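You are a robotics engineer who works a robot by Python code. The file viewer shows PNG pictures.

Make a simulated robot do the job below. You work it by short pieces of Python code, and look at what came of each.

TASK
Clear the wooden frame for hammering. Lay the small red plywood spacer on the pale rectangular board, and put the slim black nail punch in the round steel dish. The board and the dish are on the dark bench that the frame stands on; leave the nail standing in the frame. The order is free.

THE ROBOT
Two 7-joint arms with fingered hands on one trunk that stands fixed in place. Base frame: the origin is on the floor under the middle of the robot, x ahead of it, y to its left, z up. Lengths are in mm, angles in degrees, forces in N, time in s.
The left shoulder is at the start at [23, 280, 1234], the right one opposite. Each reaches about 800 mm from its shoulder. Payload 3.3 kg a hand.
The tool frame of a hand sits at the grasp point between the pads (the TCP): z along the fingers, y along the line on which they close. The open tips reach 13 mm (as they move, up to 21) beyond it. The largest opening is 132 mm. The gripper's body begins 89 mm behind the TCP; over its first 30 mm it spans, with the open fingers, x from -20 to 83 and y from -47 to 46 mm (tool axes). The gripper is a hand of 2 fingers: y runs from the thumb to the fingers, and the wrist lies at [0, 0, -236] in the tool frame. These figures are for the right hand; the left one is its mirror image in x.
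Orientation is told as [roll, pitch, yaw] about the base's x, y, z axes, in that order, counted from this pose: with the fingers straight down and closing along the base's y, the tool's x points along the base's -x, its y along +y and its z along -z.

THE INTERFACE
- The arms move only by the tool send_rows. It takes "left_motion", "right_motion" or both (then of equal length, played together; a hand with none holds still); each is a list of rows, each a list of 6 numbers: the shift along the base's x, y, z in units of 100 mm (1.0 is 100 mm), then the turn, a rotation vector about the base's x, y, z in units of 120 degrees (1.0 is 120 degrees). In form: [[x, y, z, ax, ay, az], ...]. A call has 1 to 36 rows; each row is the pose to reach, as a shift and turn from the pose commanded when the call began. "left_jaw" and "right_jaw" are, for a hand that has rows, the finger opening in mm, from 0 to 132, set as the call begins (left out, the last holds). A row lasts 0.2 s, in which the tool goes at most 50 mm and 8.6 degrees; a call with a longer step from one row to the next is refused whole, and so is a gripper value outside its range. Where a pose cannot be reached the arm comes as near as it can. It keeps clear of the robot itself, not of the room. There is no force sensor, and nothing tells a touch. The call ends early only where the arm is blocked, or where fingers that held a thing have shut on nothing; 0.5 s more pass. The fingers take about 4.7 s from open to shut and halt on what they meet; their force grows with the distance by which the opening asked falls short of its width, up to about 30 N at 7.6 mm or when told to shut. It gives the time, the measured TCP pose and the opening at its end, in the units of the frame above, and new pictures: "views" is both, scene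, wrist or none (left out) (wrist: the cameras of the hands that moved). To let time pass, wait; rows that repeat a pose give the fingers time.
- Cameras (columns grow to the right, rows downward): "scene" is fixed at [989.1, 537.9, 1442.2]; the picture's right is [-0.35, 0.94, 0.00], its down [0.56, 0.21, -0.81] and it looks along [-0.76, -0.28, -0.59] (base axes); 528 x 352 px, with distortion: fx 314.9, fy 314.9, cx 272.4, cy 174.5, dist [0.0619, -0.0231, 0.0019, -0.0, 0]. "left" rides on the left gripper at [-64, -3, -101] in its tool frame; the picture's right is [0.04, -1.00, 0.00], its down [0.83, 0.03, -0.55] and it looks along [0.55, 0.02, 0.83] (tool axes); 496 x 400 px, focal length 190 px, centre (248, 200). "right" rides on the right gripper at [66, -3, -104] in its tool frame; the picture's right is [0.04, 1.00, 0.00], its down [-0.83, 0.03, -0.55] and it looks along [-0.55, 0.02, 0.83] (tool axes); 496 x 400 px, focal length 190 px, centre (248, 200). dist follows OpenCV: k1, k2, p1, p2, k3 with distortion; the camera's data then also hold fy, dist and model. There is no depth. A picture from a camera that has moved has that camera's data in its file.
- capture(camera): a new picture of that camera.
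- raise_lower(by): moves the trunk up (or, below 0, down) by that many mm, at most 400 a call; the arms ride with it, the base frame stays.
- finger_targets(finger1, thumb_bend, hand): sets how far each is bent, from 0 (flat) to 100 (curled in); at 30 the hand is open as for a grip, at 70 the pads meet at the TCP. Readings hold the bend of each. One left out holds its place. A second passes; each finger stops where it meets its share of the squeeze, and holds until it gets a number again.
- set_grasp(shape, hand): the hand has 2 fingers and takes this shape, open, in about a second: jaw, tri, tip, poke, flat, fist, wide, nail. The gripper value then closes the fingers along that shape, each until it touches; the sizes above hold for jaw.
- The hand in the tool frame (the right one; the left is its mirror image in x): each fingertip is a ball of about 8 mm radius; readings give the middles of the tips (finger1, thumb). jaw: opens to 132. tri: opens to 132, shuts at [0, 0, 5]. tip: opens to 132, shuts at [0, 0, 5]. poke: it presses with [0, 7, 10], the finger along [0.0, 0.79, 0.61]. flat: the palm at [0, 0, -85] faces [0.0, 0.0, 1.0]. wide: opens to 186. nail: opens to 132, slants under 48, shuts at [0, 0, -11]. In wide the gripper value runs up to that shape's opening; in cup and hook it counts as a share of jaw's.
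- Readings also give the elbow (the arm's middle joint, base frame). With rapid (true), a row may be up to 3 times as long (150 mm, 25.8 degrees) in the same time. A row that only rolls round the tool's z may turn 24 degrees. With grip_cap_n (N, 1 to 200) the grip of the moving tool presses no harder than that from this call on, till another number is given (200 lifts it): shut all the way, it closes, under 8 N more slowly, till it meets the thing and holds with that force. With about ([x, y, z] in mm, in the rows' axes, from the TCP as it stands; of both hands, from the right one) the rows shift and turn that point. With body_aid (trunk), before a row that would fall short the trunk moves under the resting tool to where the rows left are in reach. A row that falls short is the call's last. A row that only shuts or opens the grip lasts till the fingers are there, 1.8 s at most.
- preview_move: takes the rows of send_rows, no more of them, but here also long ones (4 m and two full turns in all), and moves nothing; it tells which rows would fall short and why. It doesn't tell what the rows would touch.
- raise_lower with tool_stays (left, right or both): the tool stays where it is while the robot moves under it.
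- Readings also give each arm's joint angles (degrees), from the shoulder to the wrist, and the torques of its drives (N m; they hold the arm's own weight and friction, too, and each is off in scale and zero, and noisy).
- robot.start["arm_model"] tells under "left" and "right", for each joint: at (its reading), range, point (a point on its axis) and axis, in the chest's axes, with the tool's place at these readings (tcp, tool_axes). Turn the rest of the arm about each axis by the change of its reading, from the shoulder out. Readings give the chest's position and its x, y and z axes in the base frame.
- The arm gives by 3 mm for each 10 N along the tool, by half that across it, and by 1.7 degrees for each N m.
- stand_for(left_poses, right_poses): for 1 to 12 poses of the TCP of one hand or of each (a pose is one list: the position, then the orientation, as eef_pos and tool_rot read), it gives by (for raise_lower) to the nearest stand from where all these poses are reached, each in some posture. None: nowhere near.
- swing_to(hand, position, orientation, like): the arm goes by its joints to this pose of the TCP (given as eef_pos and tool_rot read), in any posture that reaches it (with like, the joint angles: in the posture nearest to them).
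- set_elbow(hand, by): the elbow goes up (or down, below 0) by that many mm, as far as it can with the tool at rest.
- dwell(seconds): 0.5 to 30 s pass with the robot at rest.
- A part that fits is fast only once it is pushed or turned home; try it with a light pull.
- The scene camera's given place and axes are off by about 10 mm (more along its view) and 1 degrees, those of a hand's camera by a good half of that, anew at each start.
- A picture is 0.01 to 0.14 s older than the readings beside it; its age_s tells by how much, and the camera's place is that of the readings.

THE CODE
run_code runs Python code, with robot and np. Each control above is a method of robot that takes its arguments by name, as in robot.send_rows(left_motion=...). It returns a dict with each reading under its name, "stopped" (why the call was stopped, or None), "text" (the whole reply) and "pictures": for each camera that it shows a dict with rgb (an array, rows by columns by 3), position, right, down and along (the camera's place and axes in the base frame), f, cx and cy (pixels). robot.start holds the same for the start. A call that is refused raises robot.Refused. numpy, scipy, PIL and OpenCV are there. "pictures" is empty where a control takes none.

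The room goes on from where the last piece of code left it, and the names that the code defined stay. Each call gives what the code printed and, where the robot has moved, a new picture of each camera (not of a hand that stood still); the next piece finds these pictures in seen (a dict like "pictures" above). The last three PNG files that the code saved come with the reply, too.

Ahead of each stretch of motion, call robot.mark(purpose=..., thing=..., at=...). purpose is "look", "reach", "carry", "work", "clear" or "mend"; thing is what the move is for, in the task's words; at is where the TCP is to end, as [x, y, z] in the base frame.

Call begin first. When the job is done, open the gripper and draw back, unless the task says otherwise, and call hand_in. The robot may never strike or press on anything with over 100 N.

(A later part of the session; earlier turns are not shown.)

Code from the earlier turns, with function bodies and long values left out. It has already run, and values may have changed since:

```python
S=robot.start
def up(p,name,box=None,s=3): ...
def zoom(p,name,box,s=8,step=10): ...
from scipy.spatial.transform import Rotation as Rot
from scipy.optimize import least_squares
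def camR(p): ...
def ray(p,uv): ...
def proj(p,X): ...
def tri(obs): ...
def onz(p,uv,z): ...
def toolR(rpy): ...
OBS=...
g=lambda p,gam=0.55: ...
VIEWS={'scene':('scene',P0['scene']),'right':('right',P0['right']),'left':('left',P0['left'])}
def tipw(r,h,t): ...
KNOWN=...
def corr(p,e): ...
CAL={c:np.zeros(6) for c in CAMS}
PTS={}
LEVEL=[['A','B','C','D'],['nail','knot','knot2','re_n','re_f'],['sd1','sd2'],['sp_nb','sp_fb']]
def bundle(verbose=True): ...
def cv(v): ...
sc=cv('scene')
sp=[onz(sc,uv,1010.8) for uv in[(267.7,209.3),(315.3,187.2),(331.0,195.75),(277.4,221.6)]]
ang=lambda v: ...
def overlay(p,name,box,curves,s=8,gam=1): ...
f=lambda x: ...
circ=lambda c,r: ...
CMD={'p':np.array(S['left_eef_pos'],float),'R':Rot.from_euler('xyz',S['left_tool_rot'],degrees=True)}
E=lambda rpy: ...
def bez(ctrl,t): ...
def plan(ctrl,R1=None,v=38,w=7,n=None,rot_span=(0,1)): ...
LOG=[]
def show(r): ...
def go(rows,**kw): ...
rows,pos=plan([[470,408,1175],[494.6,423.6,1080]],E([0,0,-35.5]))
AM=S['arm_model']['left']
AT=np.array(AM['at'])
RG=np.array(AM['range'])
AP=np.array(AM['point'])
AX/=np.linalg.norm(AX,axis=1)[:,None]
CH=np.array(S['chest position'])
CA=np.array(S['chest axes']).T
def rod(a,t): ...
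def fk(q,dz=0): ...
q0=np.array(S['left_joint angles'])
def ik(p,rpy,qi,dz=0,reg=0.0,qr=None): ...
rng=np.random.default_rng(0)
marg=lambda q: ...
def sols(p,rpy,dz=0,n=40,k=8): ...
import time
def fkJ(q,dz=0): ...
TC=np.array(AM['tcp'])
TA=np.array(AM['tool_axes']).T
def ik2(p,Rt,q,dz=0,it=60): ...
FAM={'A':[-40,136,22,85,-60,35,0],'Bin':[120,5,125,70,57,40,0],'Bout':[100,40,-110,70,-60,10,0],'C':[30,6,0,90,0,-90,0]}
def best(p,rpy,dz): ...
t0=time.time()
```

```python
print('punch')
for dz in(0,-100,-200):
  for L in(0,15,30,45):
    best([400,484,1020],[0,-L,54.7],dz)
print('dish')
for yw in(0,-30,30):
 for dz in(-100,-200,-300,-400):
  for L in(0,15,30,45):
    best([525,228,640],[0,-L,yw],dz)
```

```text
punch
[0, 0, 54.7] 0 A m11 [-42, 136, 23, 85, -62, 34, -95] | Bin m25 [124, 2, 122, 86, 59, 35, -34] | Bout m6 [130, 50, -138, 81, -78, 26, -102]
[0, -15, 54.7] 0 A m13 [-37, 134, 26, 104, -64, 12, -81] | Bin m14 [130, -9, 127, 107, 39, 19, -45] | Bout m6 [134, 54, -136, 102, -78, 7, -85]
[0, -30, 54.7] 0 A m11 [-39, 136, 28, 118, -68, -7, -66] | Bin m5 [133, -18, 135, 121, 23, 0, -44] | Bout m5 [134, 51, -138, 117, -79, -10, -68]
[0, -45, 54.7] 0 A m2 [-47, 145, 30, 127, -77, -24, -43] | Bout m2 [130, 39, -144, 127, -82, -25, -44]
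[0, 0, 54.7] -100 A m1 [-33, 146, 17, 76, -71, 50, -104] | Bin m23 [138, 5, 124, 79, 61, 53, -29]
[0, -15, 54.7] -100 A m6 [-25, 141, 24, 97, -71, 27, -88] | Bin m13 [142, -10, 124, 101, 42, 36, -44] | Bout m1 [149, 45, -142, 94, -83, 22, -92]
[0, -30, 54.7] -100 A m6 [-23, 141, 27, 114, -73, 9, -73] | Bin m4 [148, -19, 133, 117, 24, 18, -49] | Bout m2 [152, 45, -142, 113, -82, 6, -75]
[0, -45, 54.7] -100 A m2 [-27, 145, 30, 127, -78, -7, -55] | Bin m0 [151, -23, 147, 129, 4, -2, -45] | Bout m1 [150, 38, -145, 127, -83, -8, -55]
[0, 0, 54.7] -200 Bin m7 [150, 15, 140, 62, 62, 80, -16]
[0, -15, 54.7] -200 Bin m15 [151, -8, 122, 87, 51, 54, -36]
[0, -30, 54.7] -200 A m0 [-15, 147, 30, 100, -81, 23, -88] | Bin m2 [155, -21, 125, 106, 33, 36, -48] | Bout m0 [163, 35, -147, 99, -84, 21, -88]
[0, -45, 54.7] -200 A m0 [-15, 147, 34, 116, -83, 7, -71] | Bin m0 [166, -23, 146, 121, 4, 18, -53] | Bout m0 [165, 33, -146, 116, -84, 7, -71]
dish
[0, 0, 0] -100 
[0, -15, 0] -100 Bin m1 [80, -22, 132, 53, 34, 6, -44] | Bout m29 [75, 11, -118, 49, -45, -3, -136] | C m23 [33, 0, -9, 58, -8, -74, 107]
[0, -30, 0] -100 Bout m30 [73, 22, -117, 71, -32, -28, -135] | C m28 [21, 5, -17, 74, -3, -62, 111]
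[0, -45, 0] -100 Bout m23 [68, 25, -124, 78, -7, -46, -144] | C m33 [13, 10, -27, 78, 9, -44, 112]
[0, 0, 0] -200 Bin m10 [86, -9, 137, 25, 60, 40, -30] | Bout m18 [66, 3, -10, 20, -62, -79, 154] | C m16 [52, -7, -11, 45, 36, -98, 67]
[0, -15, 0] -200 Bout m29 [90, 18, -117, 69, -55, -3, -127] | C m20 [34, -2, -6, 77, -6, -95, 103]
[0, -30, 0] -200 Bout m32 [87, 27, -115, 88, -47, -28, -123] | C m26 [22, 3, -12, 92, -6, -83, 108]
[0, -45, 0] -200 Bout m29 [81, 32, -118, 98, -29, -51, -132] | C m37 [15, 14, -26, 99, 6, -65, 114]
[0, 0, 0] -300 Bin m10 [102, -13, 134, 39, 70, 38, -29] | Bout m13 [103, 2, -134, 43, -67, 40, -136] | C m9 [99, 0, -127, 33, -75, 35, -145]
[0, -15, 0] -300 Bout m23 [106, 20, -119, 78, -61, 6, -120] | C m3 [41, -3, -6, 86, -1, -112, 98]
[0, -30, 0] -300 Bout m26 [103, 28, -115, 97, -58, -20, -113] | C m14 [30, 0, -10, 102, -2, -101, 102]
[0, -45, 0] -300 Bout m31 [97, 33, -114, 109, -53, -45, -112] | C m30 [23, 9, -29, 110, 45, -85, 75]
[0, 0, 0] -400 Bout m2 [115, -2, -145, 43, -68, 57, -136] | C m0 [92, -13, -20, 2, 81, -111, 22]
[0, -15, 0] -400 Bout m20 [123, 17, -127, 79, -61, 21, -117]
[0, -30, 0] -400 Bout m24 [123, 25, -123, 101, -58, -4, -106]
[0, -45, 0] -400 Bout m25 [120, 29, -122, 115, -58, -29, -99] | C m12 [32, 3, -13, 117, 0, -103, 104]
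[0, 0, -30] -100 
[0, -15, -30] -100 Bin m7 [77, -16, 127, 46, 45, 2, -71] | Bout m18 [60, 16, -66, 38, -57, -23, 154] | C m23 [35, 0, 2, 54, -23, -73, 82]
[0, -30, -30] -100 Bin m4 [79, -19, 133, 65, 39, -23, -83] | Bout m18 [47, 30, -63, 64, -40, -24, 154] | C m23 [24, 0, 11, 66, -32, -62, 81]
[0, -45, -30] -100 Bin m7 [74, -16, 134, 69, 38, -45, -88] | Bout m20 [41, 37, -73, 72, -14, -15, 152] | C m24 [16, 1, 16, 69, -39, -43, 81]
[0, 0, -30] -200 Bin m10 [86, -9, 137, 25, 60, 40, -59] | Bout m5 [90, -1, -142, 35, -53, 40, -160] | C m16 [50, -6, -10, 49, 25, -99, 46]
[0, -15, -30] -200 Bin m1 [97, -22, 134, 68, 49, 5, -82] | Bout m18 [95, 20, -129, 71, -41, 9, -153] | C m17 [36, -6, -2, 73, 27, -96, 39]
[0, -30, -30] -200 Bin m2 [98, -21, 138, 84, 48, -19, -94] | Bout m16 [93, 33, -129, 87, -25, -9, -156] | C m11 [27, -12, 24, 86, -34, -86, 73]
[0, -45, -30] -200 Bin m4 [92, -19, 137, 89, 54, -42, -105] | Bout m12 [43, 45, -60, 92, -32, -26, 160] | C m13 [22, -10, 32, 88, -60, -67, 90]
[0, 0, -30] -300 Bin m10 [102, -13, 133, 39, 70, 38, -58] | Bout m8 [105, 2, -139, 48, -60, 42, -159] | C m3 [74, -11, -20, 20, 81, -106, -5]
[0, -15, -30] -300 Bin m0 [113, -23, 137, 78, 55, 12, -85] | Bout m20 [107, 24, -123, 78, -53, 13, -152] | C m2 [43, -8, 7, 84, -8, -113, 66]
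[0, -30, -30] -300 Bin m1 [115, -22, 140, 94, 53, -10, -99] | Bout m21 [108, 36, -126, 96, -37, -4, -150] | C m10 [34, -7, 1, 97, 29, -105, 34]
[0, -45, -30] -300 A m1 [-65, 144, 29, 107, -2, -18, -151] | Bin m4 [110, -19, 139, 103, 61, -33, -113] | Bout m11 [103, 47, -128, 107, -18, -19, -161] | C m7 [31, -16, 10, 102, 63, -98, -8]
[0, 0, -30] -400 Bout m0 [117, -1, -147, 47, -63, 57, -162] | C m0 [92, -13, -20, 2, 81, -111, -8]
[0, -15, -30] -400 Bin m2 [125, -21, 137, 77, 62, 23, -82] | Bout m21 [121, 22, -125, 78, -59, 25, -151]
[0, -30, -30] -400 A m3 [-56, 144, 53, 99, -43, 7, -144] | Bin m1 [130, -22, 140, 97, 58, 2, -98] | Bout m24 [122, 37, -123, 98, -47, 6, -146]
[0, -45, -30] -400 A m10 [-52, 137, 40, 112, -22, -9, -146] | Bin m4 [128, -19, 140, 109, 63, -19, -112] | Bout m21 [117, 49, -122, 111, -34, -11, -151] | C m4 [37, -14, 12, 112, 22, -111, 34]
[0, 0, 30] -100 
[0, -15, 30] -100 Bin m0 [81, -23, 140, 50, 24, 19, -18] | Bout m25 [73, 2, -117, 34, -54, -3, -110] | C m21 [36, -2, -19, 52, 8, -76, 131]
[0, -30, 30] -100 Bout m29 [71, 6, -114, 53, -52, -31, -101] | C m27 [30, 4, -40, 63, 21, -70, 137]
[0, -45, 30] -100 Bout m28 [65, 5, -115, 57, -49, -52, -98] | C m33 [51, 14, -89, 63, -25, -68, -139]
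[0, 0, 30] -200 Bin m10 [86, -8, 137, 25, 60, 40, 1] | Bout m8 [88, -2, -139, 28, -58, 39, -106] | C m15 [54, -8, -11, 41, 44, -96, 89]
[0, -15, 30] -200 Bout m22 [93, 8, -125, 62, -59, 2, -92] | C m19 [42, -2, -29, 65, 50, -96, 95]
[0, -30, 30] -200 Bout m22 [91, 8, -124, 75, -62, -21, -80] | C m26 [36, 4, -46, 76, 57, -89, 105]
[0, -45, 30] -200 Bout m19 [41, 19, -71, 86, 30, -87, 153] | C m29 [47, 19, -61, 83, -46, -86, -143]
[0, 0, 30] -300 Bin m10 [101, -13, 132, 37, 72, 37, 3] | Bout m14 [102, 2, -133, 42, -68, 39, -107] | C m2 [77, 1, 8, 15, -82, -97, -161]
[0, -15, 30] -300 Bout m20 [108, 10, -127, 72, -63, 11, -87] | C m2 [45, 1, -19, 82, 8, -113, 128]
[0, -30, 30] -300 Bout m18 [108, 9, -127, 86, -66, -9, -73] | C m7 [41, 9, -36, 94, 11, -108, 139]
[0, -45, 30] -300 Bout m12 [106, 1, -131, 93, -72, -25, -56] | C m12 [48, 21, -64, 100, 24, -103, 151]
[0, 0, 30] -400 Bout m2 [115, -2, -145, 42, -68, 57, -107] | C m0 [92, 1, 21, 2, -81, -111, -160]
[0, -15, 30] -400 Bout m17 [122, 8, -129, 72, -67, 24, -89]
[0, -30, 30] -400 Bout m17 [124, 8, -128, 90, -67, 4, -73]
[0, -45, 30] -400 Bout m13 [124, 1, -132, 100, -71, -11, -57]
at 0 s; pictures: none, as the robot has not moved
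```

```python
nvec=np.array([.598,.802,0]);uvec=np.array([-.802,.598,0])
for tgt,rpy in(([494.6,423.6,1085],[0,-10,-35.5]),([450,380,1120],[0,-10,-35.5])):
    q1,e=ik2(np.array(tgt),toolR(rpy),FAM['Bin'][:6]+[-100],0,80);print(q1,e)
    for t in np.linspace(0,1,11):
        q=q0+(q1-q0)*t;P,R,J,pts=fkJ(q);print(round(t,1),'tcp',P,'n',round(P@nvec),'z-axis',R[:,2],'elbow',pts[3],'wrist',pts[5],round(pts[5]@nvec))
```

```text
[ 128.     7.4  133.2   63.3   66.5   43.9 -102. ] 3.2919166377611786e-07
0.0 tcp [ 229.   257.6 1184.8] n 344 z-axis [ 0.  0. -1.] elbow [  59.6  424.  1485.5] wrist [ 228.4  257.3 1421.1] 343
0.1 tcp [ 238.5  180.4 1313.7] n 287 z-axis [ 0.3 -0.4 -0.8] elbow [   4.6  479.3 1447.1] wrist [ 156.3  284.1 1509.6] 321
0.2 tcp [ 153.   154.8 1466.1] n 216 z-axis [ 0.5 -0.8 -0.4] elbow [ -27.   524.  1387.4] wrist [  44.6  341.7 1561.7] 301
0.3 tcp [ -17.6  199.6 1561.5] n 150 z-axis [ 0.3 -1.   0.1] elbow [ -28.1  555.5 1319.2] wrist [ -78.   427.7 1548.5] 296
0.4 tcp [-208.8  309.4 1539.1] n 123 z-axis [-0.2 -0.9  0.3] elbow [   2.   571.5 1257. ] wrist [-166.8  529.2 1463.2] 325
0.5 tcp [-330.6  454.4 1393.8] n 167 z-axis [-0.6 -0.7  0.3] elbow [  57.2  570.7 1214.2] wrist [-180.7  625.5 1329.6] 394
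0.6 tcp [-314.4  589.7 1183.2] n 285 z-axis [-0.9 -0.4 -0.1] elbow [ 126.   552.8 1200.2] wrist [-102.2  693.  1195.2] 495
0.7 tcp [-152.1  670.7  998.2] n 447 z-axis [-0.9 -0.2 -0.5] elbow [ 193.5  518.4 1217.7] wrist [  51.2  712.6 1111.1] 602
0.8 tcp [ 98.  668.  915.3] n 594 z-axis [-0.6 -0.  -0.8] elbow [ 245.4  469.2 1262.9] wrist [ 232.4  674.6 1109.6] 680
0.9 tcp [341.2 578.1 957. ] n 668 z-axis [-0.2 -0.  -1. ] elbow [ 270.4  408.1 1325.2] wrist [ 383.8  581.4 1189.4] 696
1.0 tcp [ 494.6  423.6 1085. ] n 635 z-axis [ 0.1 -0.1 -1. ] elbow [ 263.6  338.6 1390.2] wrist [ 461.1  447.4 1317.7] 635
[ 139.4   -4.4  131.    84.9   64.1   41.7 -108.6] 5.90625763732535e-10
0.0 tcp [ 229.   257.6 1184.8] n 344 z-axis [ 0.  0. -1.] elbow [  59.6  424.  1485.5] wrist [ 228.4  257.3 1421.1] 343
0.1 tcp [ 233.6  184.7 1306.2] n 288 z-axis [ 0.3 -0.4 -0.8] elbow [   1.2  483.7 1442.5] wrist [ 150.8  286.4 1502.9] 320
0.2 tcp [ 148.1  157.4 1446.1] n 215 z-axis [ 0.5 -0.8 -0.4] elbow [ -28.7  530.5 1376.1] wrist [  38.2  341.8 1545. ] 297
0.3 tcp [ -16.5  193.3 1528.7] n 145 z-axis [ 0.3 -1.   0. ] elbow [ -22.1  561.2 1302.8] wrist [ -79.4  421.1 1522.7] 290
0.4 tcp [-196.8  288.3 1498.3] n 113 z-axis [-0.2 -0.9  0.3] elbow [  19.7  573.1 1241.1] wrist [-158.9  512.5 1433.8] 316
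0.5 tcp [-305.9  415.8 1355.4] n 150 z-axis [-0.6 -0.8  0.2] elbow [  86.4  565.3 1206.7] wrist [-162.8  597.2 1305.9] 382
0.6 tcp [-281.5  535.4 1159.8] n 261 z-axis [-0.9 -0.5 -0.1] elbow [ 161.5  537.6 1208.3] wrist [ -79.   654.3 1186.5] 477
0.7 tcp [-122.1  606.4  999.6] n 413 z-axis [-0.8 -0.3 -0.5] elbow [ 226.   491.6 1245.3] wrist [  70.1  666.5 1123.3] 576
0.8 tcp [110.6 602.2 941.9] n 549 z-axis [-0.5 -0.1 -0.8] elbow [ 263.7  430.4 1307.7] wrist [ 235.6  625.2 1141.1] 642
0.9 tcp [325.4 519.6 997.6] n 611 z-axis [-0.2 -0.1 -1. ] elbow [ 265.3  358.  1378.7] wrist [ 363.2  533.1 1230.5] 645
1.0 tcp [ 450.  380. 1120.] n 574 z-axis [ 0.1 -0.1 -1. ] elbow [ 231.3  279.6 1439.1] wrist [ 416.5  403.8 1352.7] 573
at 0 s; pictures: none, as the robot has not moved
```

```python
def bestA(p,rpy,dz,q7=-150):
    q,e=ik2(np.array(p,float),toolR(rpy),FAM['A'][:6]+[q7],dz,70)
    return (f"m{marg(q):.0f} {np.round(q).astype(int).tolist()}" if e<1 else f'-- {e:.0f}').ljust(44)
print('spacer')
for dz in(0,-60,-120):print(dz,*[bestA([494.6,423.6,1030],[0,-L,-35.5],dz) for L in(20,25,30,35,40)])
print('board')
for yw in(-44.7,-35.5):
  for dz in(-200,-250,-300,-350,-400):print(yw,dz,*[bestA([359,371,655],[0,-L,yw],dz) for L in(25,30,35,40)])
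print('dish')
for yw in(-30,-45,-60):
  for dz in(-350,-400,-450,-500):print(yw,dz,*[bestA([515,238,640],[0,-L,yw],dz) for L in(20,25,30,35)])
print('punch')
for dz in(0,-50,-100):print(dz,*[bestA([395,476,1020],[0,-L,54.7],dz,-70) for L in(20,25,30,35)])
```

```text
spacer
0 m5 [-41, 142, 10, 85, -22, 36, -163]         m8 [-38, 139, 6, 89, -15, 33, -162]          m10 [-36, 137, 2, 92, -8, 30, -162]          m11 [-35, 135, -3, 94, 0, 27, -161]          m11 [-34, 134, -8, 96, 9, 24, -161]         
-60 m2 [-34, 145, 10, 83, -26, 44, -164]         m6 [-31, 141, 7, 87, -21, 41, -163]          m9 [-29, 138, 4, 90, -15, 37, -162]          m11 [-26, 136, 0, 93, -8, 34, -161]          m11 [-25, 134, -5, 95, 0, 31, -161]         
-120 m0 [-31, 147, 13, 76, -36, 53, -169]         m2 [-27, 145, 7, 82, -24, 50, -163]          m6 [-23, 141, 5, 86, -20, 46, -161]          m9 [-21, 138, 2, 89, -14, 42, -161]          m12 [-18, 135, -1, 92, -9, 39, -160]        
board
-44.7 -200 m0 [-59, 147, -17, 114, 25, -3, -172]        -- 10                                        -- 17                                        -- 28                                       
-44.7 -250 m0 [-45, 145, -19, 120, 17, 2, -172]         -- 9                                         -- 18                                        -- 23                                       
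-44.7 -300 m0 [-30, 140, -15, 123, 1, 8, -172]          -- 4                                         -- 14                                        -- 21                                       
-44.7 -350 m1 [-16, 132, -9, 125, -17, 15, -171]        m0 [-19, 141, -23, 126, 5, 14, -172]         -- 5                                         -- 14                                       
-44.7 -400 m2 [-7, 129, -2, 124, -30, 23, -170]         m1 [-3, 132, -13, 126, -18, 22, -171]        m0 [-5, 138, -26, 127, 1, 21, -172]          -- 1                                        
-35.5 -200 m2 [-55, 134, -5, 118, 6, -9, -170]          m0 [-58, 139, -15, 118, 24, -11, -172]       -- 3                                         -- 19                                       
-35.5 -250 m3 [-40, 129, -4, 123, -8, -5, -169]         m0 [-42, 134, -16, 124, 11, -6, -172]        -- 3                                         -- 15                                       
-35.5 -300 m4 [-27, 117, 5, 127, -32, 0, -168]          m2 [-24, 126, -12, 128, -10, -1, -170]       m0 [-34, 142, -29, 129, 25, -3, -172]        -- 10                                       
-35.5 -350 m7 [-16, 114, 11, 128, -45, 7, -165]         m3 [-7, 107, 3, 130, -45, 5, -169]           -- 8                                         -- 19                                       
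-35.5 -400 m10 [-8, 116, 13, 127, -50, 16, -162]        m7 [0, 110, 7, 129, -51, 13, -165]           m2 [8, 90, 14, 130, -70, 9, -170]            -- 3                                        
dish
-30 -350 -- 4                                         m0 [-60, 147, 49, 97, -42, 7, -145]          m3 [-59, 144, 46, 102, -35, 1, -144]         m6 [-58, 141, 41, 106, -28, -4, -145]       
-30 -400 m0 [-66, 147, 72, 87, -67, 12, -154]         m1 [-56, 146, 54, 96, -49, 12, -146]         m5 [-54, 142, 51, 102, -43, 7, -144]         m8 [-53, 139, 47, 107, -36, 1, -144]        
-30 -450 -- 4                                         m1 [-52, 146, 59, 93, -56, 18, -147]         m5 [-50, 142, 56, 100, -50, 13, -145]        m8 [-48, 139, 53, 105, -44, 7, -143]        
-30 -500 -- 14                                        m0 [-51, 147, 68, 87, -67, 22, -152]         m4 [-46, 143, 59, 95, -56, 19, -146]         m8 [-44, 139, 57, 101, -50, 14, -144]       
-45 -350 -- 2                                         m0 [-59, 147, 43, 92, -34, 17, -160]         m3 [-57, 144, 39, 97, -26, 13, -160]         m5 [-56, 142, 34, 100, -17, 10, -160]       
-45 -400 m0 [-64, 147, 67, 83, -63, 20, -171]         m1 [-54, 146, 47, 92, -41, 22, -161]         m4 [-52, 143, 43, 97, -33, 18, -160]         m7 [-50, 140, 39, 101, -25, 15, -159]       
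-45 -450 -- 6                                         m0 [-49, 147, 50, 89, -47, 28, -162]         m4 [-47, 143, 47, 94, -39, 24, -160]         m8 [-45, 139, 43, 99, -32, 20, -159]        
-45 -500 -- 16                                        m0 [-50, 147, 63, 81, -63, 31, -170]         m2 [-42, 145, 49, 90, -44, 31, -160]         m7 [-41, 140, 46, 96, -38, 27, -158]        
-60 -350 -- 28                                        -- 15                                        -- 2                                         m0 [-56, 147, 24, 91, -4, 26, -169]         
-60 -400 -- 27                                        -- 13                                        m0 [-51, 147, 33, 89, -22, 32, -171]         m1 [-49, 146, 26, 92, -9, 30, -168]         
-60 -450 -- 31                                        -- 15                                        m0 [-46, 147, 37, 87, -28, 38, -172]         m1 [-43, 146, 28, 91, -14, 36, -167]        
-60 -500 -- 38                                        -- 22                                        -- 5                                         m0 [-38, 147, 30, 88, -18, 43, -166]        
punch
0 m13 [-36, 134, 27, 111, -65, 5, -74]         m12 [-37, 135, 28, 116, -66, -1, -69]        m10 [-39, 137, 29, 120, -68, -7, -63]        m8 [-41, 139, 29, 124, -71, -13, -56]       
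-50 m10 [-29, 137, 26, 109, -68, 13, -77]        m10 [-29, 137, 27, 114, -69, 7, -72]         m8 [-30, 139, 28, 119, -71, 1, -66]          m7 [-31, 140, 29, 123, -73, -5, -60]        
-100 m7 [-23, 140, 26, 105, -71, 21, -81]         m7 [-22, 140, 27, 111, -72, 15, -76]         m6 [-23, 141, 28, 116, -73, 9, -71]          m5 [-23, 142, 29, 121, -74, 4, -65]
at 0 s; pictures: none, as the robot has not moved
```

```python
def swingsim(qa,qb,dz=0,pr=False):
    Pa=fkJ(qa,dz)[0];Pb=fkJ(qb,dz)[0];Ps=[];dev=0;rot=0;Rp=None
    for t in np.linspace(0,1,21):
        P,R,J,pts=fkJ(qa+(qb-qa)*t,dz);Ps.append(P)
        s=np.clip((P-Pa)@(Pb-Pa)/((Pb-Pa)@(Pb-Pa)),0,1);dev=max(dev,np.linalg.norm(P-Pa-s*(Pb-Pa)))
        if Rp is not None:rot+=np.degrees(Rot.from_matrix(R@Rp.T).magnitude())
        Rp=R
        if pr and round(t*20)%2==0:print(round(t,1),'tcp',P,'n',round(P@nvec),'u',round(P@uvec),'z-axis',np.round(R[:,2],2).tolist(),'elbow',pts[3],'wrist',pts[5],round(pts[5]@nvec))
    Ps=np.array(Ps);return dict(dev=round(dev),len=round(np.linalg.norm(np.diff(Ps,axis=0),axis=1).sum()),straight=round(np.linalg.norm(Pb-Pa)),zmin=round(Ps[:,2].min()),rot=round(rot))
for nm,tgt,rpy,q7 in(('punch',[395,476,1100],[0,0,54.7],-90),('punch',[380,456,1100],[0,-15,54.7],-90),('punch',[365,436,1100],[0,-30,54.7],-90),
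   ('sp',[494,423,1100],[0,0,144.5],-20),('sp',[480,433,1100],[0,15,144.5],-20),('sp',[465,443,1100],[0,30,144.5],-20),('sp',[465,443,1100],[0,-30,-35.5],160)):
  for dz in(0,100):
    q1,e=ik2(np.array(tgt,float),toolR(rpy),FAM['Bout'][:6]+[q7],dz,80);print(nm,rpy,dz,q1,round(e),round(marg(q1)),swingsim(q0,q1,dz))
```

```text
punch [0, 0, 54.7] 0 [ 141.8   42.8 -144.8   77.4  -84.    37.  -106.3] 0 0 {'dev': 113, 'len': 527, 'straight': 287, 'zmin': 1040, 'rot': 147}
punch [0, 0, 54.7] 100 [ 127.7   52.3 -135.6   85.1  -76.8   22.6  -98.7] 0 7 {'dev': 102, 'len': 528, 'straight': 331, 'zmin': 1076, 'rot': 136}
punch [0, -15, 54.7] 0 [ 150.3   47.2 -140.8  106.5  -81.4   19.4  -81.1] 0 3 {'dev': 106, 'len': 488, 'straight': 263, 'zmin': 1051, 'rot': 141}
punch [0, -15, 54.7] 100 [ 132.8   54.3 -135.2  111.4  -76.8    3.5  -75.7] 0 7 {'dev': 89, 'len': 500, 'straight': 310, 'zmin': 1077, 'rot': 132}
punch [0, -30, 54.7] 0 [ 152.8   40.8 -140.3  128.1  -80.2    7.6  -56.6] 0 4 {'dev': 125, 'len': 496, 'straight': 240, 'zmin': 1040, 'rot': 145}
punch [0, -30, 54.7] 100 [ 132.7   43.2 -139.2  130.4  -78.1  -11.1  -47.9] 0 6 {'dev': 124, 'len': 529, 'straight': 291, 'zmin': 1057, 'rot': 141}
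sp [0, 0, 144.5] 0 [ 123.2   20.  -147.    42.3  -84.    51.6  -25.5] 10 0 {'dev': 153, 'len': 648, 'straight': 319, 'zmin': 985, 'rot': 229}
sp [0, 0, 144.5] 100 [ 113.1   26.5 -137.3   49.1  -74.5   38.8  -15.9] 0 9 {'dev': 124, 'len': 650, 'straight': 363, 'zmin': 1035, 'rot': 220}
sp [0, 15, 144.5] 0 [ 133.2   43.5 -133.6   69.5  -73.2   35.5  -11.6] 0 11 {'dev': 102, 'len': 525, 'straight': 318, 'zmin': 1057, 'rot': 196}
sp [0, 15, 144.5] 100 [ 117.9   51.4 -123.9   76.5  -66.4   21.8   -8.6] 0 18 {'dev': 125, 'len': 530, 'straight': 358, 'zmin': 1089, 'rot': 186}
sp [0, 30, 144.5] 0 [ 135.2   65.5 -122.4   86.4  -69.4   24.5  -10.1] 0 15 {'dev': 115, 'len': 448, 'straight': 312, 'zmin': 1093, 'rot': 174}
sp [0, 30, 144.5] 100 [ 110.3   71.8 -108.4   90.3  -60.6   14.1  -12.7] 0 23 {'dev': 138, 'len': 478, 'straight': 352, 'zmin': 1100, 'rot': 166}
sp [0, -30, -35.5] 0 [ 128.7   66.5 -112.2   85.1  -74.3   21.8  167.8] 0 4 {'dev': 120, 'len': 443, 'straight': 312, 'zmin': 1095, 'rot': 338}
sp [0, -30, -35.5] 100 [ 99.2  72.2 -92.9  89.1 -66.1  11.4 164.8] 0 7 {'dev': 143, 'len': 481, 'straight': 352, 'zmin': 1100, 'rot': 333}
at 0 s; pictures: none, as the robot has not moved
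```

```python
hov=np.array([465,444,1115.]);hr=[0,25,144.5]
qh,e=ik2(hov,toolR(hr),FAM['Bout'][:6]+[-10],0,80);print(qh,e,swingsim(q0,qh,0,True))
hand=np.array([[x,y,z] for x in(-22,22) for y in(-83,83) for z in(13,)]+[[x,y,z] for x in(-83,22) for y in(-47,47) for z in(-89,-130)],float)
print('lowest hand point',[round((fkJ(q0+(qh-q0)*t)[0]+hand@fkJ(q0+(qh-q0)*t)[1].T)[:,2].min()) for t in np.linspace(0,1,11)])
q=qh
wps=[(hov,hr,0),([490,427,1020],[0,20,144.5],0),([470,410,1060],[0,20,144.5],0),([385,365,1000],[0,20,141],0),([355,372,660],[0,20,135.3],0),([330,385,900],[0,5,100],0),([340,400,1060],[0,-10,65],0),([385,462,1070],[0,-10,54.7],0),([395,476,1020],[0,-10,54.7],0),([380,440,1060],[0,-10,54.7],0),([400,310,1000],[0,-10,30],0),([490,250,830],[0,-10,0],0),([490,250,680],[0,-10,0],-150),([510,230,645],[0,-10,0],-150)]
for a,b in zip(wps,wps[1:]):
    mm=99;ee=0
    for t in np.linspace(0,1,8)[1:]:
        q,e=ik2(np.array(a[0])*(1-t)+np.array(b[0])*t,toolR(np.array(a[1])*(1-t)+np.array(b[1])*t),q,a[2]*(1-t)+b[2]*t,20);mm=min(mm,marg(q));ee=max(ee,e)
    pts=fkJ(q,b[2])[3];print(b,np.round(q),'m',round(mm),'e',round(ee),'elbow n',round(pts[3]@nvec),round(pts[3][2]),'wrist n',round(pts[4]@nvec),round(pts[4][2]))
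```

```text
0.0 tcp [ 229.   257.6 1184.8] n 344 u -30 z-axis [0.0, 0.0, -1.0] elbow [  59.6  424.  1485.5] wrist [ 228.4  257.3 1421.1] 343
0.1 tcp [ 263.6  304.2 1218.9] n 402 u -29 z-axis [0.18, -0.18, -0.97] elbow [   7.4  466.4 1458.5] wrist [ 219.9  345.8 1447.4] 409
0.2 tcp [ 284.4  355.8 1237.3] n 455 u -15 z-axis [0.35, -0.33, -0.88] elbow [ -28.8  503.9 1414.8] wrist [ 201.9  433.  1444.9] 468
0.3 tcp [ 300.7  399.2 1233.6] n 500 u -2 z-axis [0.46, -0.45, -0.76] elbow [ -43.6  534.4 1362.4] wrist [ 190.9  505.4 1413.9] 520
0.4 tcp [ 321.2  423.6 1211.2] n 532 u -4 z-axis [0.52, -0.55, -0.65] elbow [ -35.7  556.4 1310.9] wrist [ 198.5  553.6 1365.8] 563
0.5 tcp [ 348.7  424.8 1179.4] n 549 u -26 z-axis [0.52, -0.63, -0.58] elbow [  -7.9  569.2 1269.9] wrist [ 226.7  573.8 1316.5] 596
0.6 tcp [ 379.6  407.8 1147.4] n 554 u -61 z-axis [0.47, -0.68, -0.56] elbow [  33.1  572.8 1246.8] wrist [ 268.6  569.3 1279.6] 617
0.7 tcp [ 408.2  385.3 1120.2] n 553 u -97 z-axis [0.4, -0.69, -0.6] elbow [  78.4  567.8 1245.3] wrist [ 313.3  548.7 1262.3] 627
0.8 tcp [ 432.   374.8 1100.8] n 559 u -122 z-axis [0.34, -0.63, -0.7] elbow [ 118.4  555.6 1265. ] wrist [ 351.2  523.8 1265.5] 630
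0.9 tcp [ 451.7  391.8 1095.2] n 584 u -128 z-axis [0.32, -0.48, -0.82] elbow [ 145.2  537.7 1302.1] wrist [ 376.1  505.8 1287.9] 631
1.0 tcp [ 465.  444. 1115.] n 634 u -107 z-axis [0.34, -0.25, -0.91] elbow [ 153.1  515.5 1350.2] wrist [ 383.7  502.  1329.2] 632
[ 138.9   57.8 -128.6   80.9  -71.7   29.5  -10.6] 6.585582796103176e-09 {'dev': 104, 'len': 467, 'straight': 309, 'zmin': 1095, 'rot': 181}
lowest hand point [1172, 1184, 1186, 1169, 1145, 1123, 1105, 1092, 1069, 1064, 1094]
([490, 427, 1020], [0, 20, 144.5], 0) [ 120.   54. -123.   79.  -64.   22.   -8.] m 14 e 0 elbow n 521 1313 wrist n 607 1305
([470, 410, 1060], [0, 20, 144.5], 0) [ 129.   55. -125.   86.  -68.   23.   -2.] m 16 e 0 elbow n 513 1335 wrist n 580 1344
([385, 365, 1000], [0, 20, 141], 0) [ 126.   69. -121.  118.  -66.    9.   10.] m 16 e 0 elbow n 518 1294 wrist n 517 1287
([355, 372, 660], [0, 20, 135.3], 0) [  57.   53. -115.   78.  -16.   -3.  -22.] m 24 e 0 elbow n 506 1113 wrist n 529 948
([330, 385, 900], [0, 5, 100], 0) [ 104.   64. -116.  113.  -71.    3.  -32.] m 13 e 0 elbow n 529 1256 wrist n 521 1206
([340, 400, 1060], [0, -10, 65], 0) [ 147.   47. -137.  120.  -78.   21.  -55.] m 6 e 0 elbow n 482 1396 wrist n 450 1354
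([385, 462, 1070], [0, -10, 54.7], 0) [ 144.   50. -140.  101.  -80.   20.  -86.] m 4 e 0 elbow n 491 1381 wrist n 525 1364
([395, 476, 1020], [0, -10, 54.7], 0) [ 134.   53. -136.   98.  -78.   12.  -88.] m 4 e 0 elbow n 508 1347 wrist n 550 1318
([380, 440, 1060], [0, -10, 54.7], 0) [ 143.   49. -138.  106.  -79.   19.  -80.] m 5 e 0 elbow n 491 1381 wrist n 505 1355
([400, 310, 1000], [0, -10, 30], 0) [ 128.   36. -128.  114.  -67.   11.  -78.] m 7 e 0 elbow n 488 1367 wrist n 428 1299
([490, 250, 830], [0, -10, 0], 0) [  93.   22. -122.   75.  -54.    1. -124.] m 19 e 0 elbow n 475 1226 wrist n 461 1132
([490, 250, 680], [0, -10, 0], -150) [  91.   23. -117.   75.  -57.   -1. -126.] m 26 e 0 elbow n 477 1068 wrist n 463 983
([510, 230, 645], [0, -10, 0], -150) [  84.   15. -117.   59.  -55.    1. -131.] m 27 e 0 elbow n 449 1036 wrist n 456 947
at 0 s; pictures: none, as the robot has not moved
```

```python
robot.mark(purpose='reach',thing='small red plywood spacer',at=[491,426,1020])
try:
    r=robot.swing_to(hand='left',position=hov.tolist(),orientation=hr,like=[float(x) for x in qh]);LOG.append(r);print(r['text'])
    CMD['p']=hov.copy();CMD['R']=E(hr)
except robot.Refused as e:print('refused',e)
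```

```text
time: 5.1
left_eef_pos: [465.1, 445.3, 1115.7]
left_tool_rot: [-0.1, 24.9, 144.5]
left_width: 131.8
left_shape: jaw
left_bend: [30.0, 30.0]
left_fingertips: [[0.5, 74.7, 5.3], [0.2, -75.2, 4.9]]
left_joint angles: [137.1, 59.1, -123.6, 81.9, -75.0, 27.2, -10.8]
left_joint torques: [10.2, -6.75, 4.97, -1.06, 0.5, 0.04, 0.02]
left_elbow: [152.5, 522.5, 1346.2]
right_eef_pos: [281.0, 39.3, 1239.8]
right_tool_rot: [-0.1, 0.1, -0.1]
right_width: 132.2
right_shape: jaw
right_bend: [30.0, 30.0]
right_fingertips: [[-0.5, 73.9, 5.9], [0.3, -73.3, 5.5]]
right_joint angles: [166.9, -17.5, -134.1, 77.0, 10.3, 80.5, 148.6]
right_joint torques: [7.03, 7.83, -0.05, -4.9, 0.04, -0.05, -0.14]
right_elbow: [106.4, -173.0, 1493.6]
trunk travel left (down, up): [-515.0, 246.0]
chest position: [7.0, 3.0, 1233.8]
chest axes: [[0.9998, -0.0001, -0.0193], [0.0, 1.0, -0.0025], [0.0193, 0.0025, 0.9998]]
at 5 s; pictures: scene, left
```

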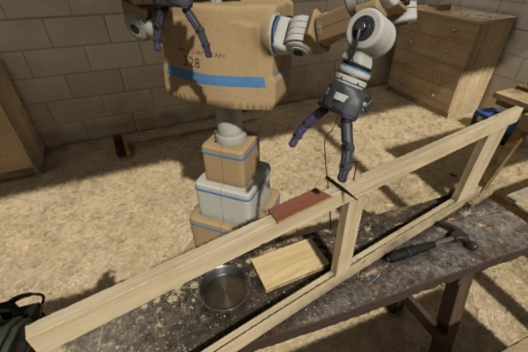

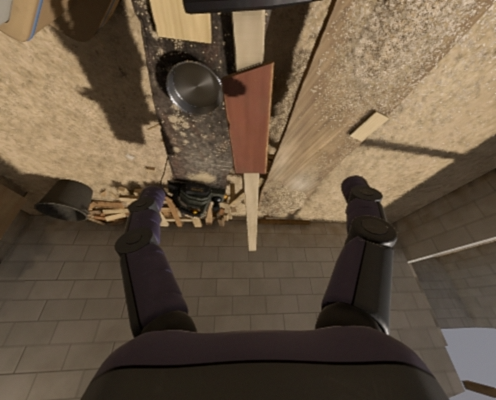

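```python
P1=dict(seen);R1_=LOG[-1]
VIEWS['l1']=('left',P1['left'])
zoom(P1['left'],'a.png',(140,0,320,130),8)
zoom(P1['left'],'b.png',(200,150,300,260),10)
zoom(P1['scene'],'c.png',(260,110,380,230),10)
l1=cv('l1')
for X in sp+[PTS[k] for k in('p_head','p_tip','A','D','dish')]:print(proj(l1,X))
for t in([0,74,5],[0,-75,5]):print(proj(sc,tipw(R1_,'left',t)))
```

```text
[236.8 173.6]
[221.8  81.5]
[269.8  67.7]
[264.3 173.9]
[185.9   9.1]
[331.7  -3. ]
[159.1  37.5]
[211.4  43.9]
[197.1  87.9]
[292.7 143.1]
[342. 177.]
at 5 s; pictures: a.png, b.png, c.png
```

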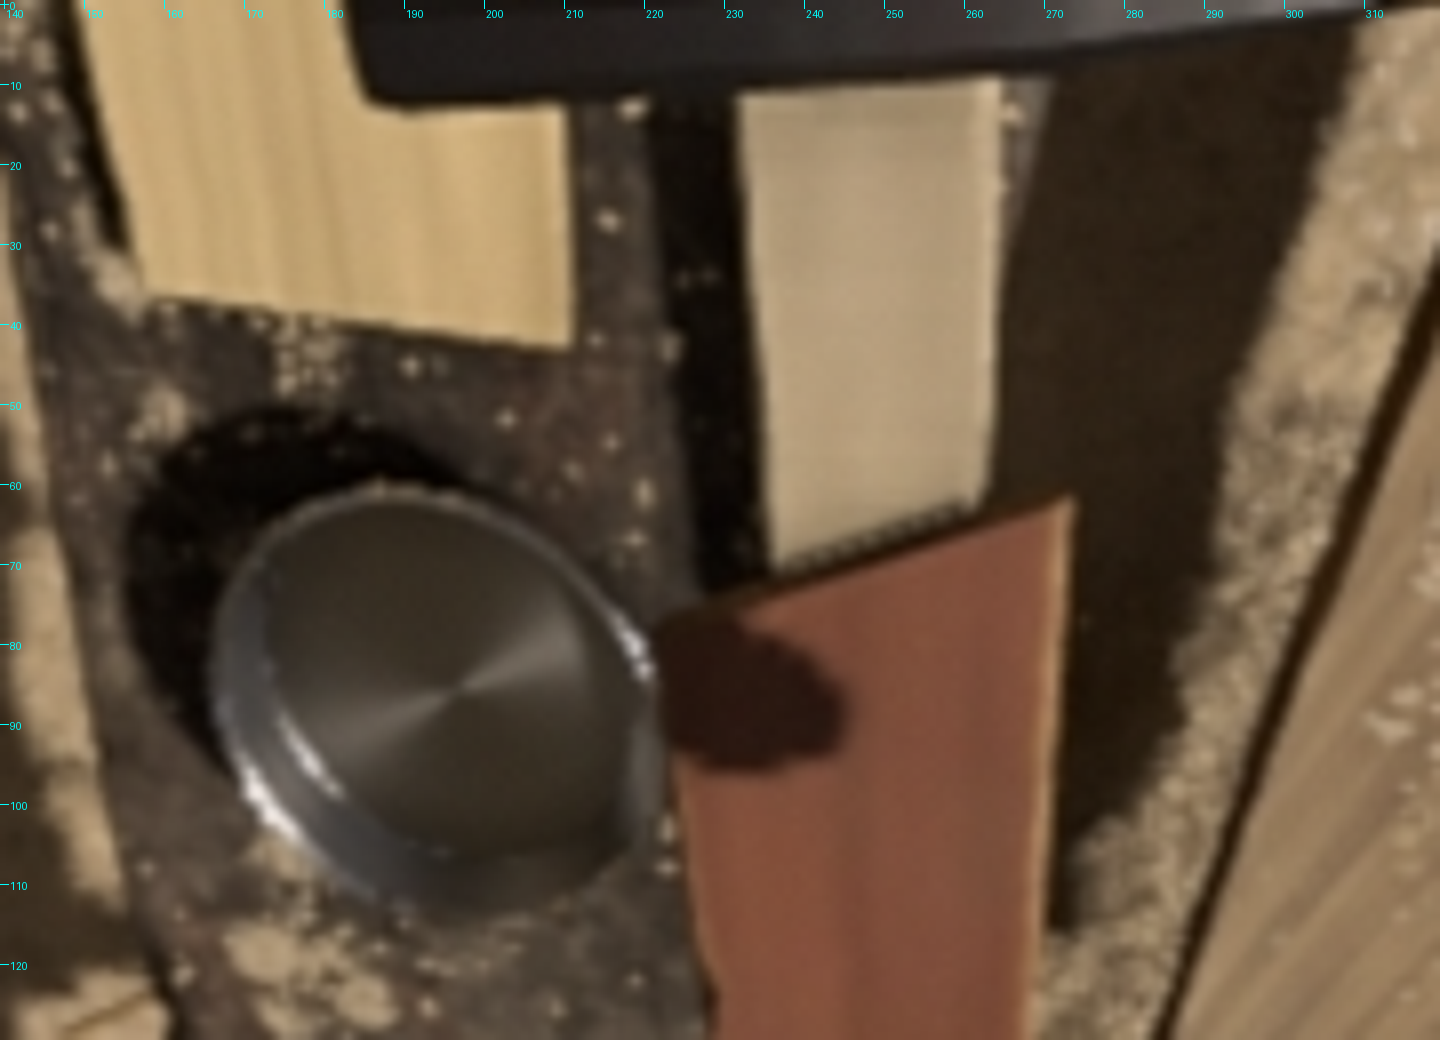

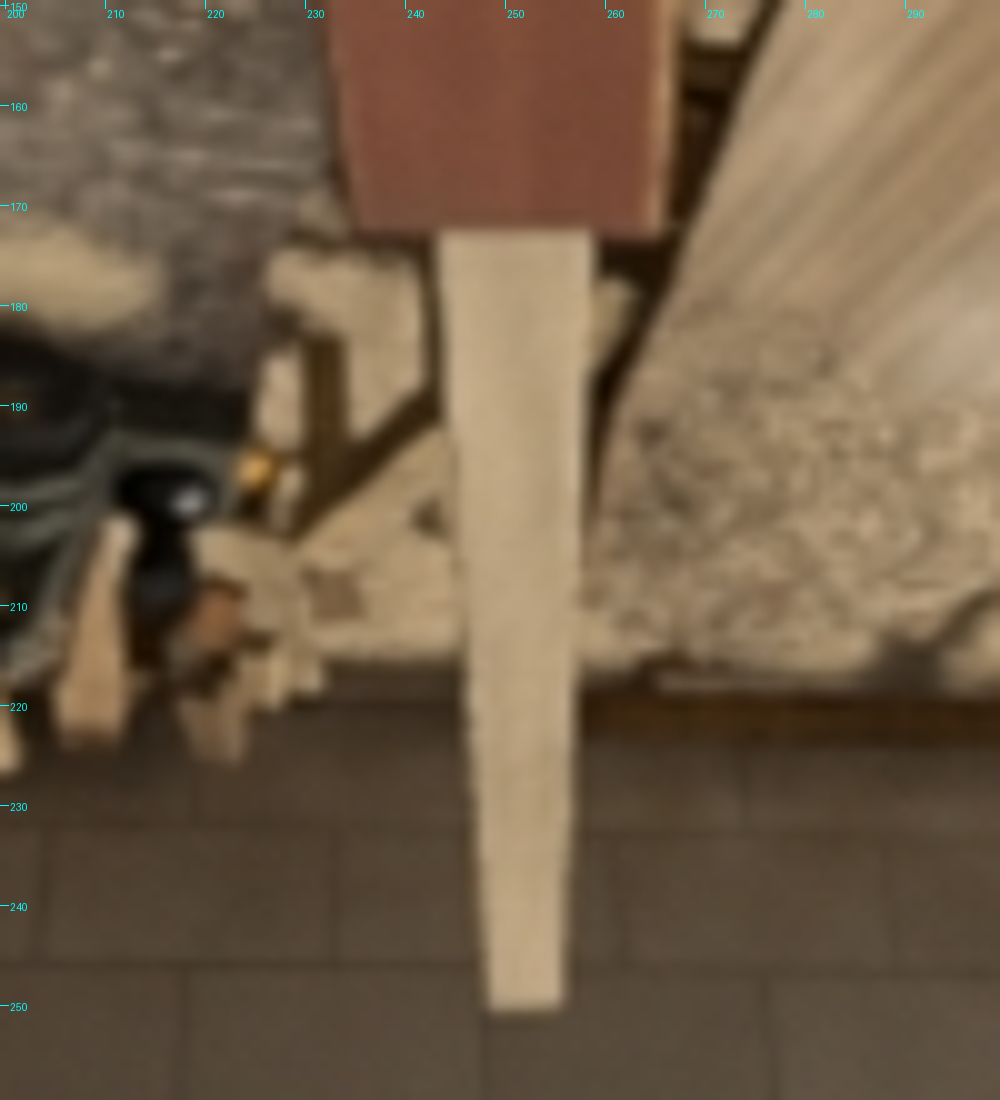

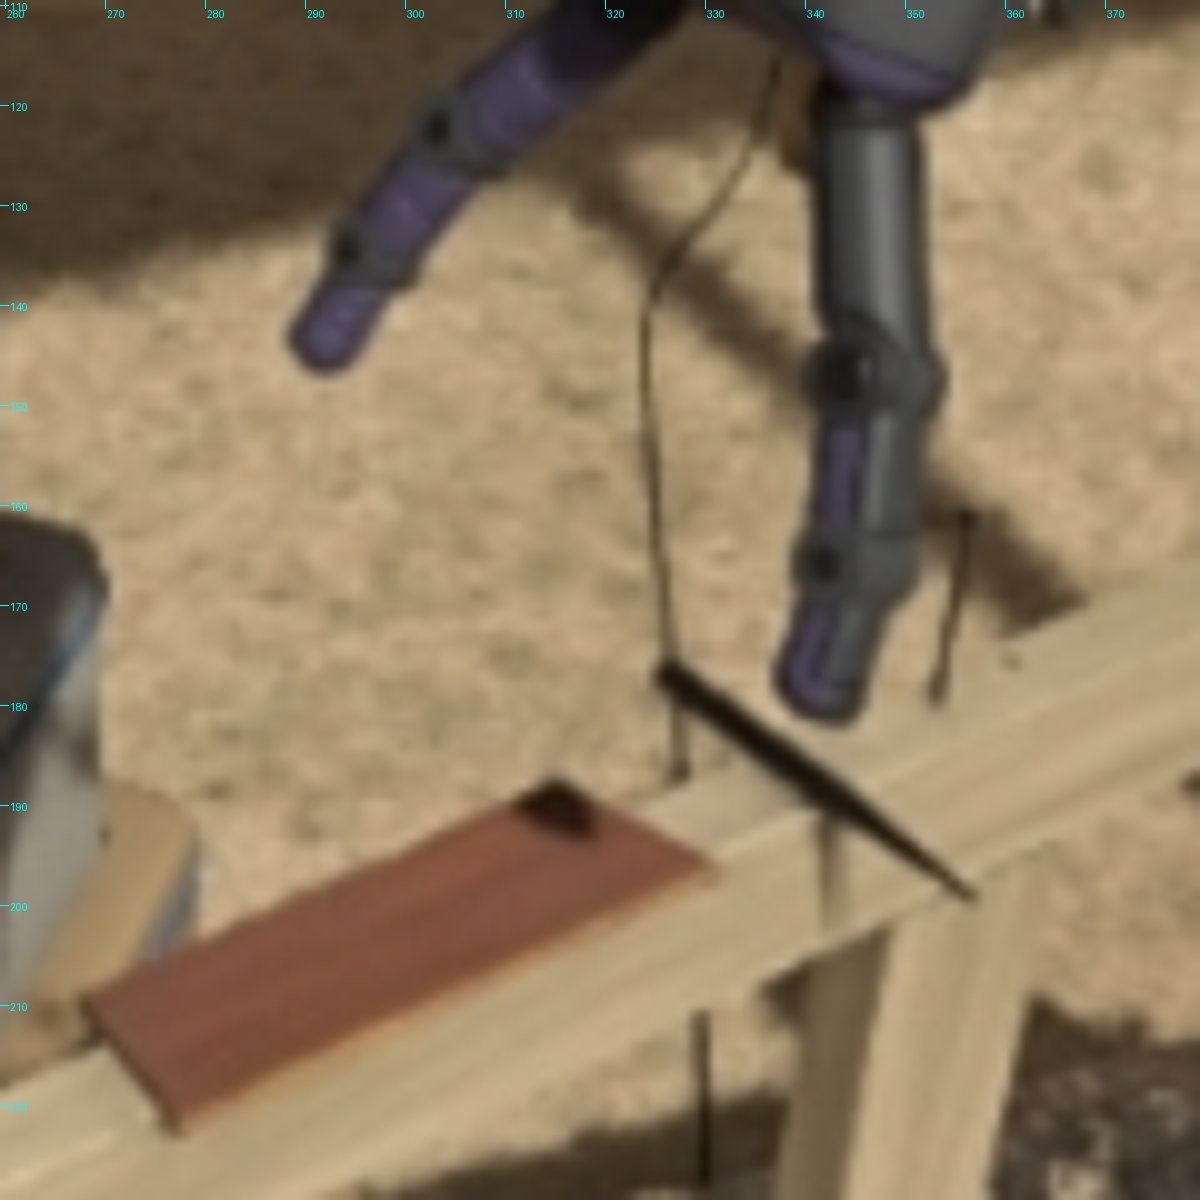

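```python
OBS['sp_nb']['l1']=(221.3,78.0);OBS['sp_fb']['l1']=(272.3,62.8);OBS['sp_fb']['scene']=(331.4,196.2)
OBS['sp_na']={'scene':(267.7,209.3),'l1':(235.5,173.0)};OBS['sp_fa']={'scene':(277.4,221.6),'l1':(264.5,172.7)}
OBS['A']['l1']=(157.4,36.1);OBS['D']['l1']=(211.4,43.0);OBS['sd1']['l1']=(159.9,51);OBS['sd2']['l1']=(172.6,118.3)
OBS['dish']={'right':(292.5,169.7),'l1':(196.8,85.5)}
OBS['rs_n']={'scene':(25.5,326.5),'l1':(248.3,250.5)};OBS['rs_f']={'scene':(26.5,338.5),'l1':(255.8,250.3)}
LEVEL[1]+=['rs_n','rs_f'];LEVEL[3]+=['sp_na','sp_fa']
KNOWN+=[('scene',tipw(R1_,'left',[0,74,5]),(292.0,143.5),.6),('scene',tipw(R1_,'left',[0,-75,5]),(341.5,177.7),.6)]
bundle()
sc=cv('scene');rc=cv('right');l1=cv('l1')
sp=np.array([PTS[k] for k in('sp_na','sp_nb','sp_fb','sp_fa')]);print(sp.mean(0),ang(sp[1]-sp[0]),ang(sp[2]-sp[3]))
zs=sp[:,2].mean()
o=np.array([onz(l1,uv,zs-1.5) for uv in[(234.7,173.0),(220.8,77.6),(273.6,61.6),(266.3,172.7)]]);print(o,o@nvec,o@uvec)
```

```text
scene [12.11, -9.08, -9.57, 0.32, -0.27, 0.07] [3.  2.3 3.  0.2 0.2 0.1]
left [-0.97, -2.58, -15.36, -0.67, -0.05, 0.53] [1.1 1.  1.2 0.1 0.2 0.2]
right [3.73, -2.65, -6.54, 0.07, -0.2, -0.54] [1.5 1.2 1.6 0.1 0.2 0.2]
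sp_nb [ 428.5  443.8 1010.6] [0.9 0.7 1.1] {'scene': [0.1, 0.2], 'right': [0.2, -0.1], 'l1': [-0.1, 0.1]}
sp_fb [ 446.4  485.  1010.6] [1.  0.7 1.1] {'scene': [0.5, 0.1], 'right': [0.1, 0.2], 'l1': [-0.2, 0.1]}
p_head [ 379.8  457.3 1010.3] [1.4 1.3 1.5] {'scene': [0.0, -0.0], 'right': [-0.0, 0.0]}
p_tip [ 436.3  537.8 1009. ] [1.5 1.2 1.6] {'scene': [-0.1, 0.1], 'right': [0.1, -0.0]}
nail [ 362.   518.4 1005.2] [0.9 1.  1.3] {'scene': [0.0, -0.0], 'right': [-0.4, -0.7], 'left': [-0.3, 0.0]}
knot [ 339.4  532.5 1005. ] [1.  1.1 1.3] {'scene': [-0.1, 0.0], 'left': [-0.0, 0.0]}
A [394.  250.8 640.8] [0.8 1.1 3.1] {'scene': [-0.0, 0.0], 'right': [0.3, -0.1], 'left': [0.1, 0.2], 'l1': [0.1, 0.2]}
B [238.8 403.6 640.7] [1.2 1.5 3.2] {'scene': [0.6, -0.4], 'right': [-0.3, 0.4], 'left': [0.1, 0.1]}
C [319.7 488.7 640.9] [1.3 1.6 3.1] {'scene': [0.7, 0.1], 'right': [-0.0, -0.2], 'left': [0.5, -0.3]}
D [478.2 336.2 640.8] [1.3 1.2 3.1] {'scene': [0.2, 0.3], 'right': [0.3, 0.2], 'l1': [-0.5, 0.1]}
dish [523.  228.8 631.5] [2.1 2.  4.9] {'right': [0.1, -0.5], 'l1': [0.1, 0.2]}
re_n [-240.2  954.1 1004.7] [4.7 4.9 1.4] {'scene': [-0.5, 0.1], 'left': [-0.5, 0.6]}
re_f [-229.7  974.  1004.9] [4.4 4.9 1.4] {'scene': [-0.1, -0.3], 'left': [-0.1, -0.1]}
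knot2 [-132.1  882.7 1005.1] [3.6 4.1 1.4] {'scene': [-0.0, 0.6], 'left': [0.1, 0.3]}
hj [113.  801.8 637. ] [2.9 3.6 4.3] {'scene': [0.1, -0.1], 'left': [0.1, -0.1]}
p2b [-112.4  854.1  671.3] [4.7 4.8 4.7] {'scene': [0.0, -0.0], 'left': [0.0, -0.0]}
p1b [371.2 498.5 672.2] [1.2 1.5 3.4] {'scene': [0.0, 0.0], 'right': [0.0, 0.2], 'left': [0.1, 0.1]}
p1b2 [327.6 530.6 677.6] [1.4 5.2 9.7] {'right': [0.0, -0.1], 'left': [0.0, -0.1]}
p1t [370.2 497.  960.3] [1.3 3.7 4.5] {'right': [-0.0, 0.1], 'left': [-0.0, 0.0]}
p1t2 [325.2 526.  963.8] [1.  4.2 4.7] {'right': [-0.1, 0.1], 'left': [-0.1, 0.1]}
sd1 [414.3 218.8 622.9] [0.9 1.4 3.5] {'scene': [0.7, -0.1], 'right': [0.4, 0.0], 'left': [0.4, -0.0], 'l1': [-0.1, 0.3]}
sd2 [524.4 118.1 623.2] [2.2 2.5 3.6] {'scene': [-0.9, -0.9], 'right': [-0.6, 0.1], 'l1': [2.3, -11.1]}
sp_na [ 534.3  368.1 1010.9] [1.3 1.2 1.2] {'scene': [-0.4, -0.1], 'l1': [0.2, -0.3]}
sp_fa [ 561.6  400.4 1010.8] [1.4 1.2 1.1] {'scene': [0.2, 0.2], 'l1': [-0.2, 0.0]}
rs_n [ 876.5  128.1 1004.9] [2.1 3.3 1.4] {'scene': [-0.2, -0.3], 'l1': [0.6, -0.4]}
rs_f [ 888.7  146.6 1005.3] [2.1 3.2 1.4] {'scene': [0.0, 0.1], 'l1': [-0.3, -0.4]}
scene [-0.3  0.2]
scene [-0.8  0.6]
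scene [-0.5 -0.4]
scene [-0.2 -0.2]
left [ 0.4 -1.9]
left [ 0.3 -0.7]
right [-1.   0.4]
right [-0.7  0. ]
right [5.8 0.8]
scene [ 0.2 -0. ]
scene [-0.  -0.1]
cost 60.619780108356196
[ 492.7  424.3 1010.7] 144.41937973307662 143.68690378307676
[[ 535.5  365.1 1009.2]
 [ 428.4  443.3 1009.2]
 [ 446.9  486.3 1009.2]
 [ 565.   401.7 1009.2]] [613.1 611.7 657.3 660. ] [-211.1  -78.5  -67.6 -212.9]
at 5 s; pictures: none, as the robot has not moved
```

```python
del OBS['sd2']['l1'];bundle(False);print([PTS[k] for k in('sp_na','sp_nb','sp_fb','sp_fa','nail','A')])
rows,pos=plan([[490.5,426.5,1019.5]],E([0,20,144.1]),v=15)
pv=robot.preview_move(left_motion=rows);print(len(rows),pv['text'])
if 'short' not in pv['text']:
    r=go(rows,left_jaw=64)
```

```text
scene [10.42, -9.95, -10.9, 0.23, -0.14, 0.02] [3.  2.4 3.  0.2 0.2 0.1]
left [-0.54, -2.51, -15.82, -0.7, -0.1, 0.5] [1.1 1.  1.2 0.1 0.2 0.2]
right [3.61, -2.56, -6.33, 0.09, -0.16, -0.52] [1.4 1.2 1.6 0.1 0.2 0.2]
cost 19.099003171134807
[array([ 534.7,  368. , 1010.8]), array([ 428.6,  443.9, 1010.6]), array([ 446.5,  485.3, 1010.5]), array([ 561.9,  400.3, 1010.7]), array([ 362.1,  518.8, 1005.3]), array([394. , 250.9, 640. ])]
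10 every row is in reach
left fingertips at the last pose, as now bent (base frame): [[448.0, 366.0, 1015.0], [536.0, 486.0, 1015.0]]
stopped None
time 7.5
left_eef_pos [490.1, 426.3, 1020.5]
left_tool_rot [0.2, 19.7, 144.1]
left_width 62.9
left_bend [51.0, 51.0]
left_fingertips [[0.4, 39.2, 5.8], [-0.1, -40.1, 4.7]]
left_joint angles [120.8, 54.1, -123.1, 79.7, -64.3, 22.0, -7.5]
left_joint torques [11.61, -4.7, 4.78, -1.0, 0.42, -0.09, 0.04]
left_elbow [196.6, 503.4, 1316.0]
chest position [7.3, 2.8, 1233.8]
cmd [ 490.5  426.5 1019.5] [  0.   20.  144.1]
at 7 s; pictures: scene, left
```

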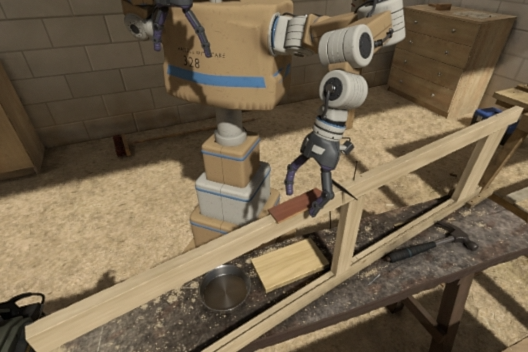

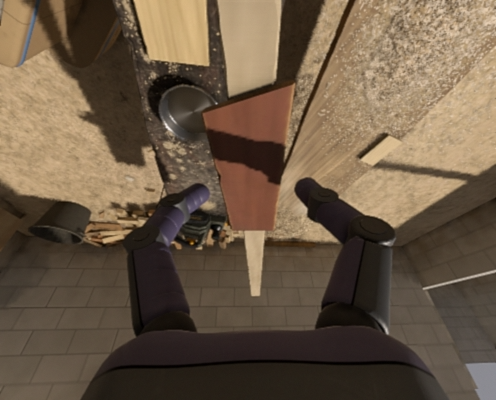

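```python
P2=dict(seen);R2_=LOG[-1];VIEWS['l2']=('left',P2['left']);l2=cv('l2');sc=cv('scene')
sp=np.array([PTS[k] for k in('sp_na','sp_nb','sp_fb','sp_fa')])
tips=[tipw(R2_,'left',t) for t in([0,39.3,5.2],[0,-40,5.2])];print(tips)
overlay(l2,'a.png',(130,50,370,250),[list(sp)+[sp[0]]]+[[t] for t in tips]+[[PTS[k]] for k in('A','D','dish')],6)
overlay(corr(P2['scene'],CAL['scene']),'b.png',(260,130,380,230),[[t] for t in tips],12)
```

```text
[array([ 468.4,  393.5, 1015.7]), array([ 515. ,  457.6, 1015.5])]
at 7 s; pictures: a.png, b.png
```

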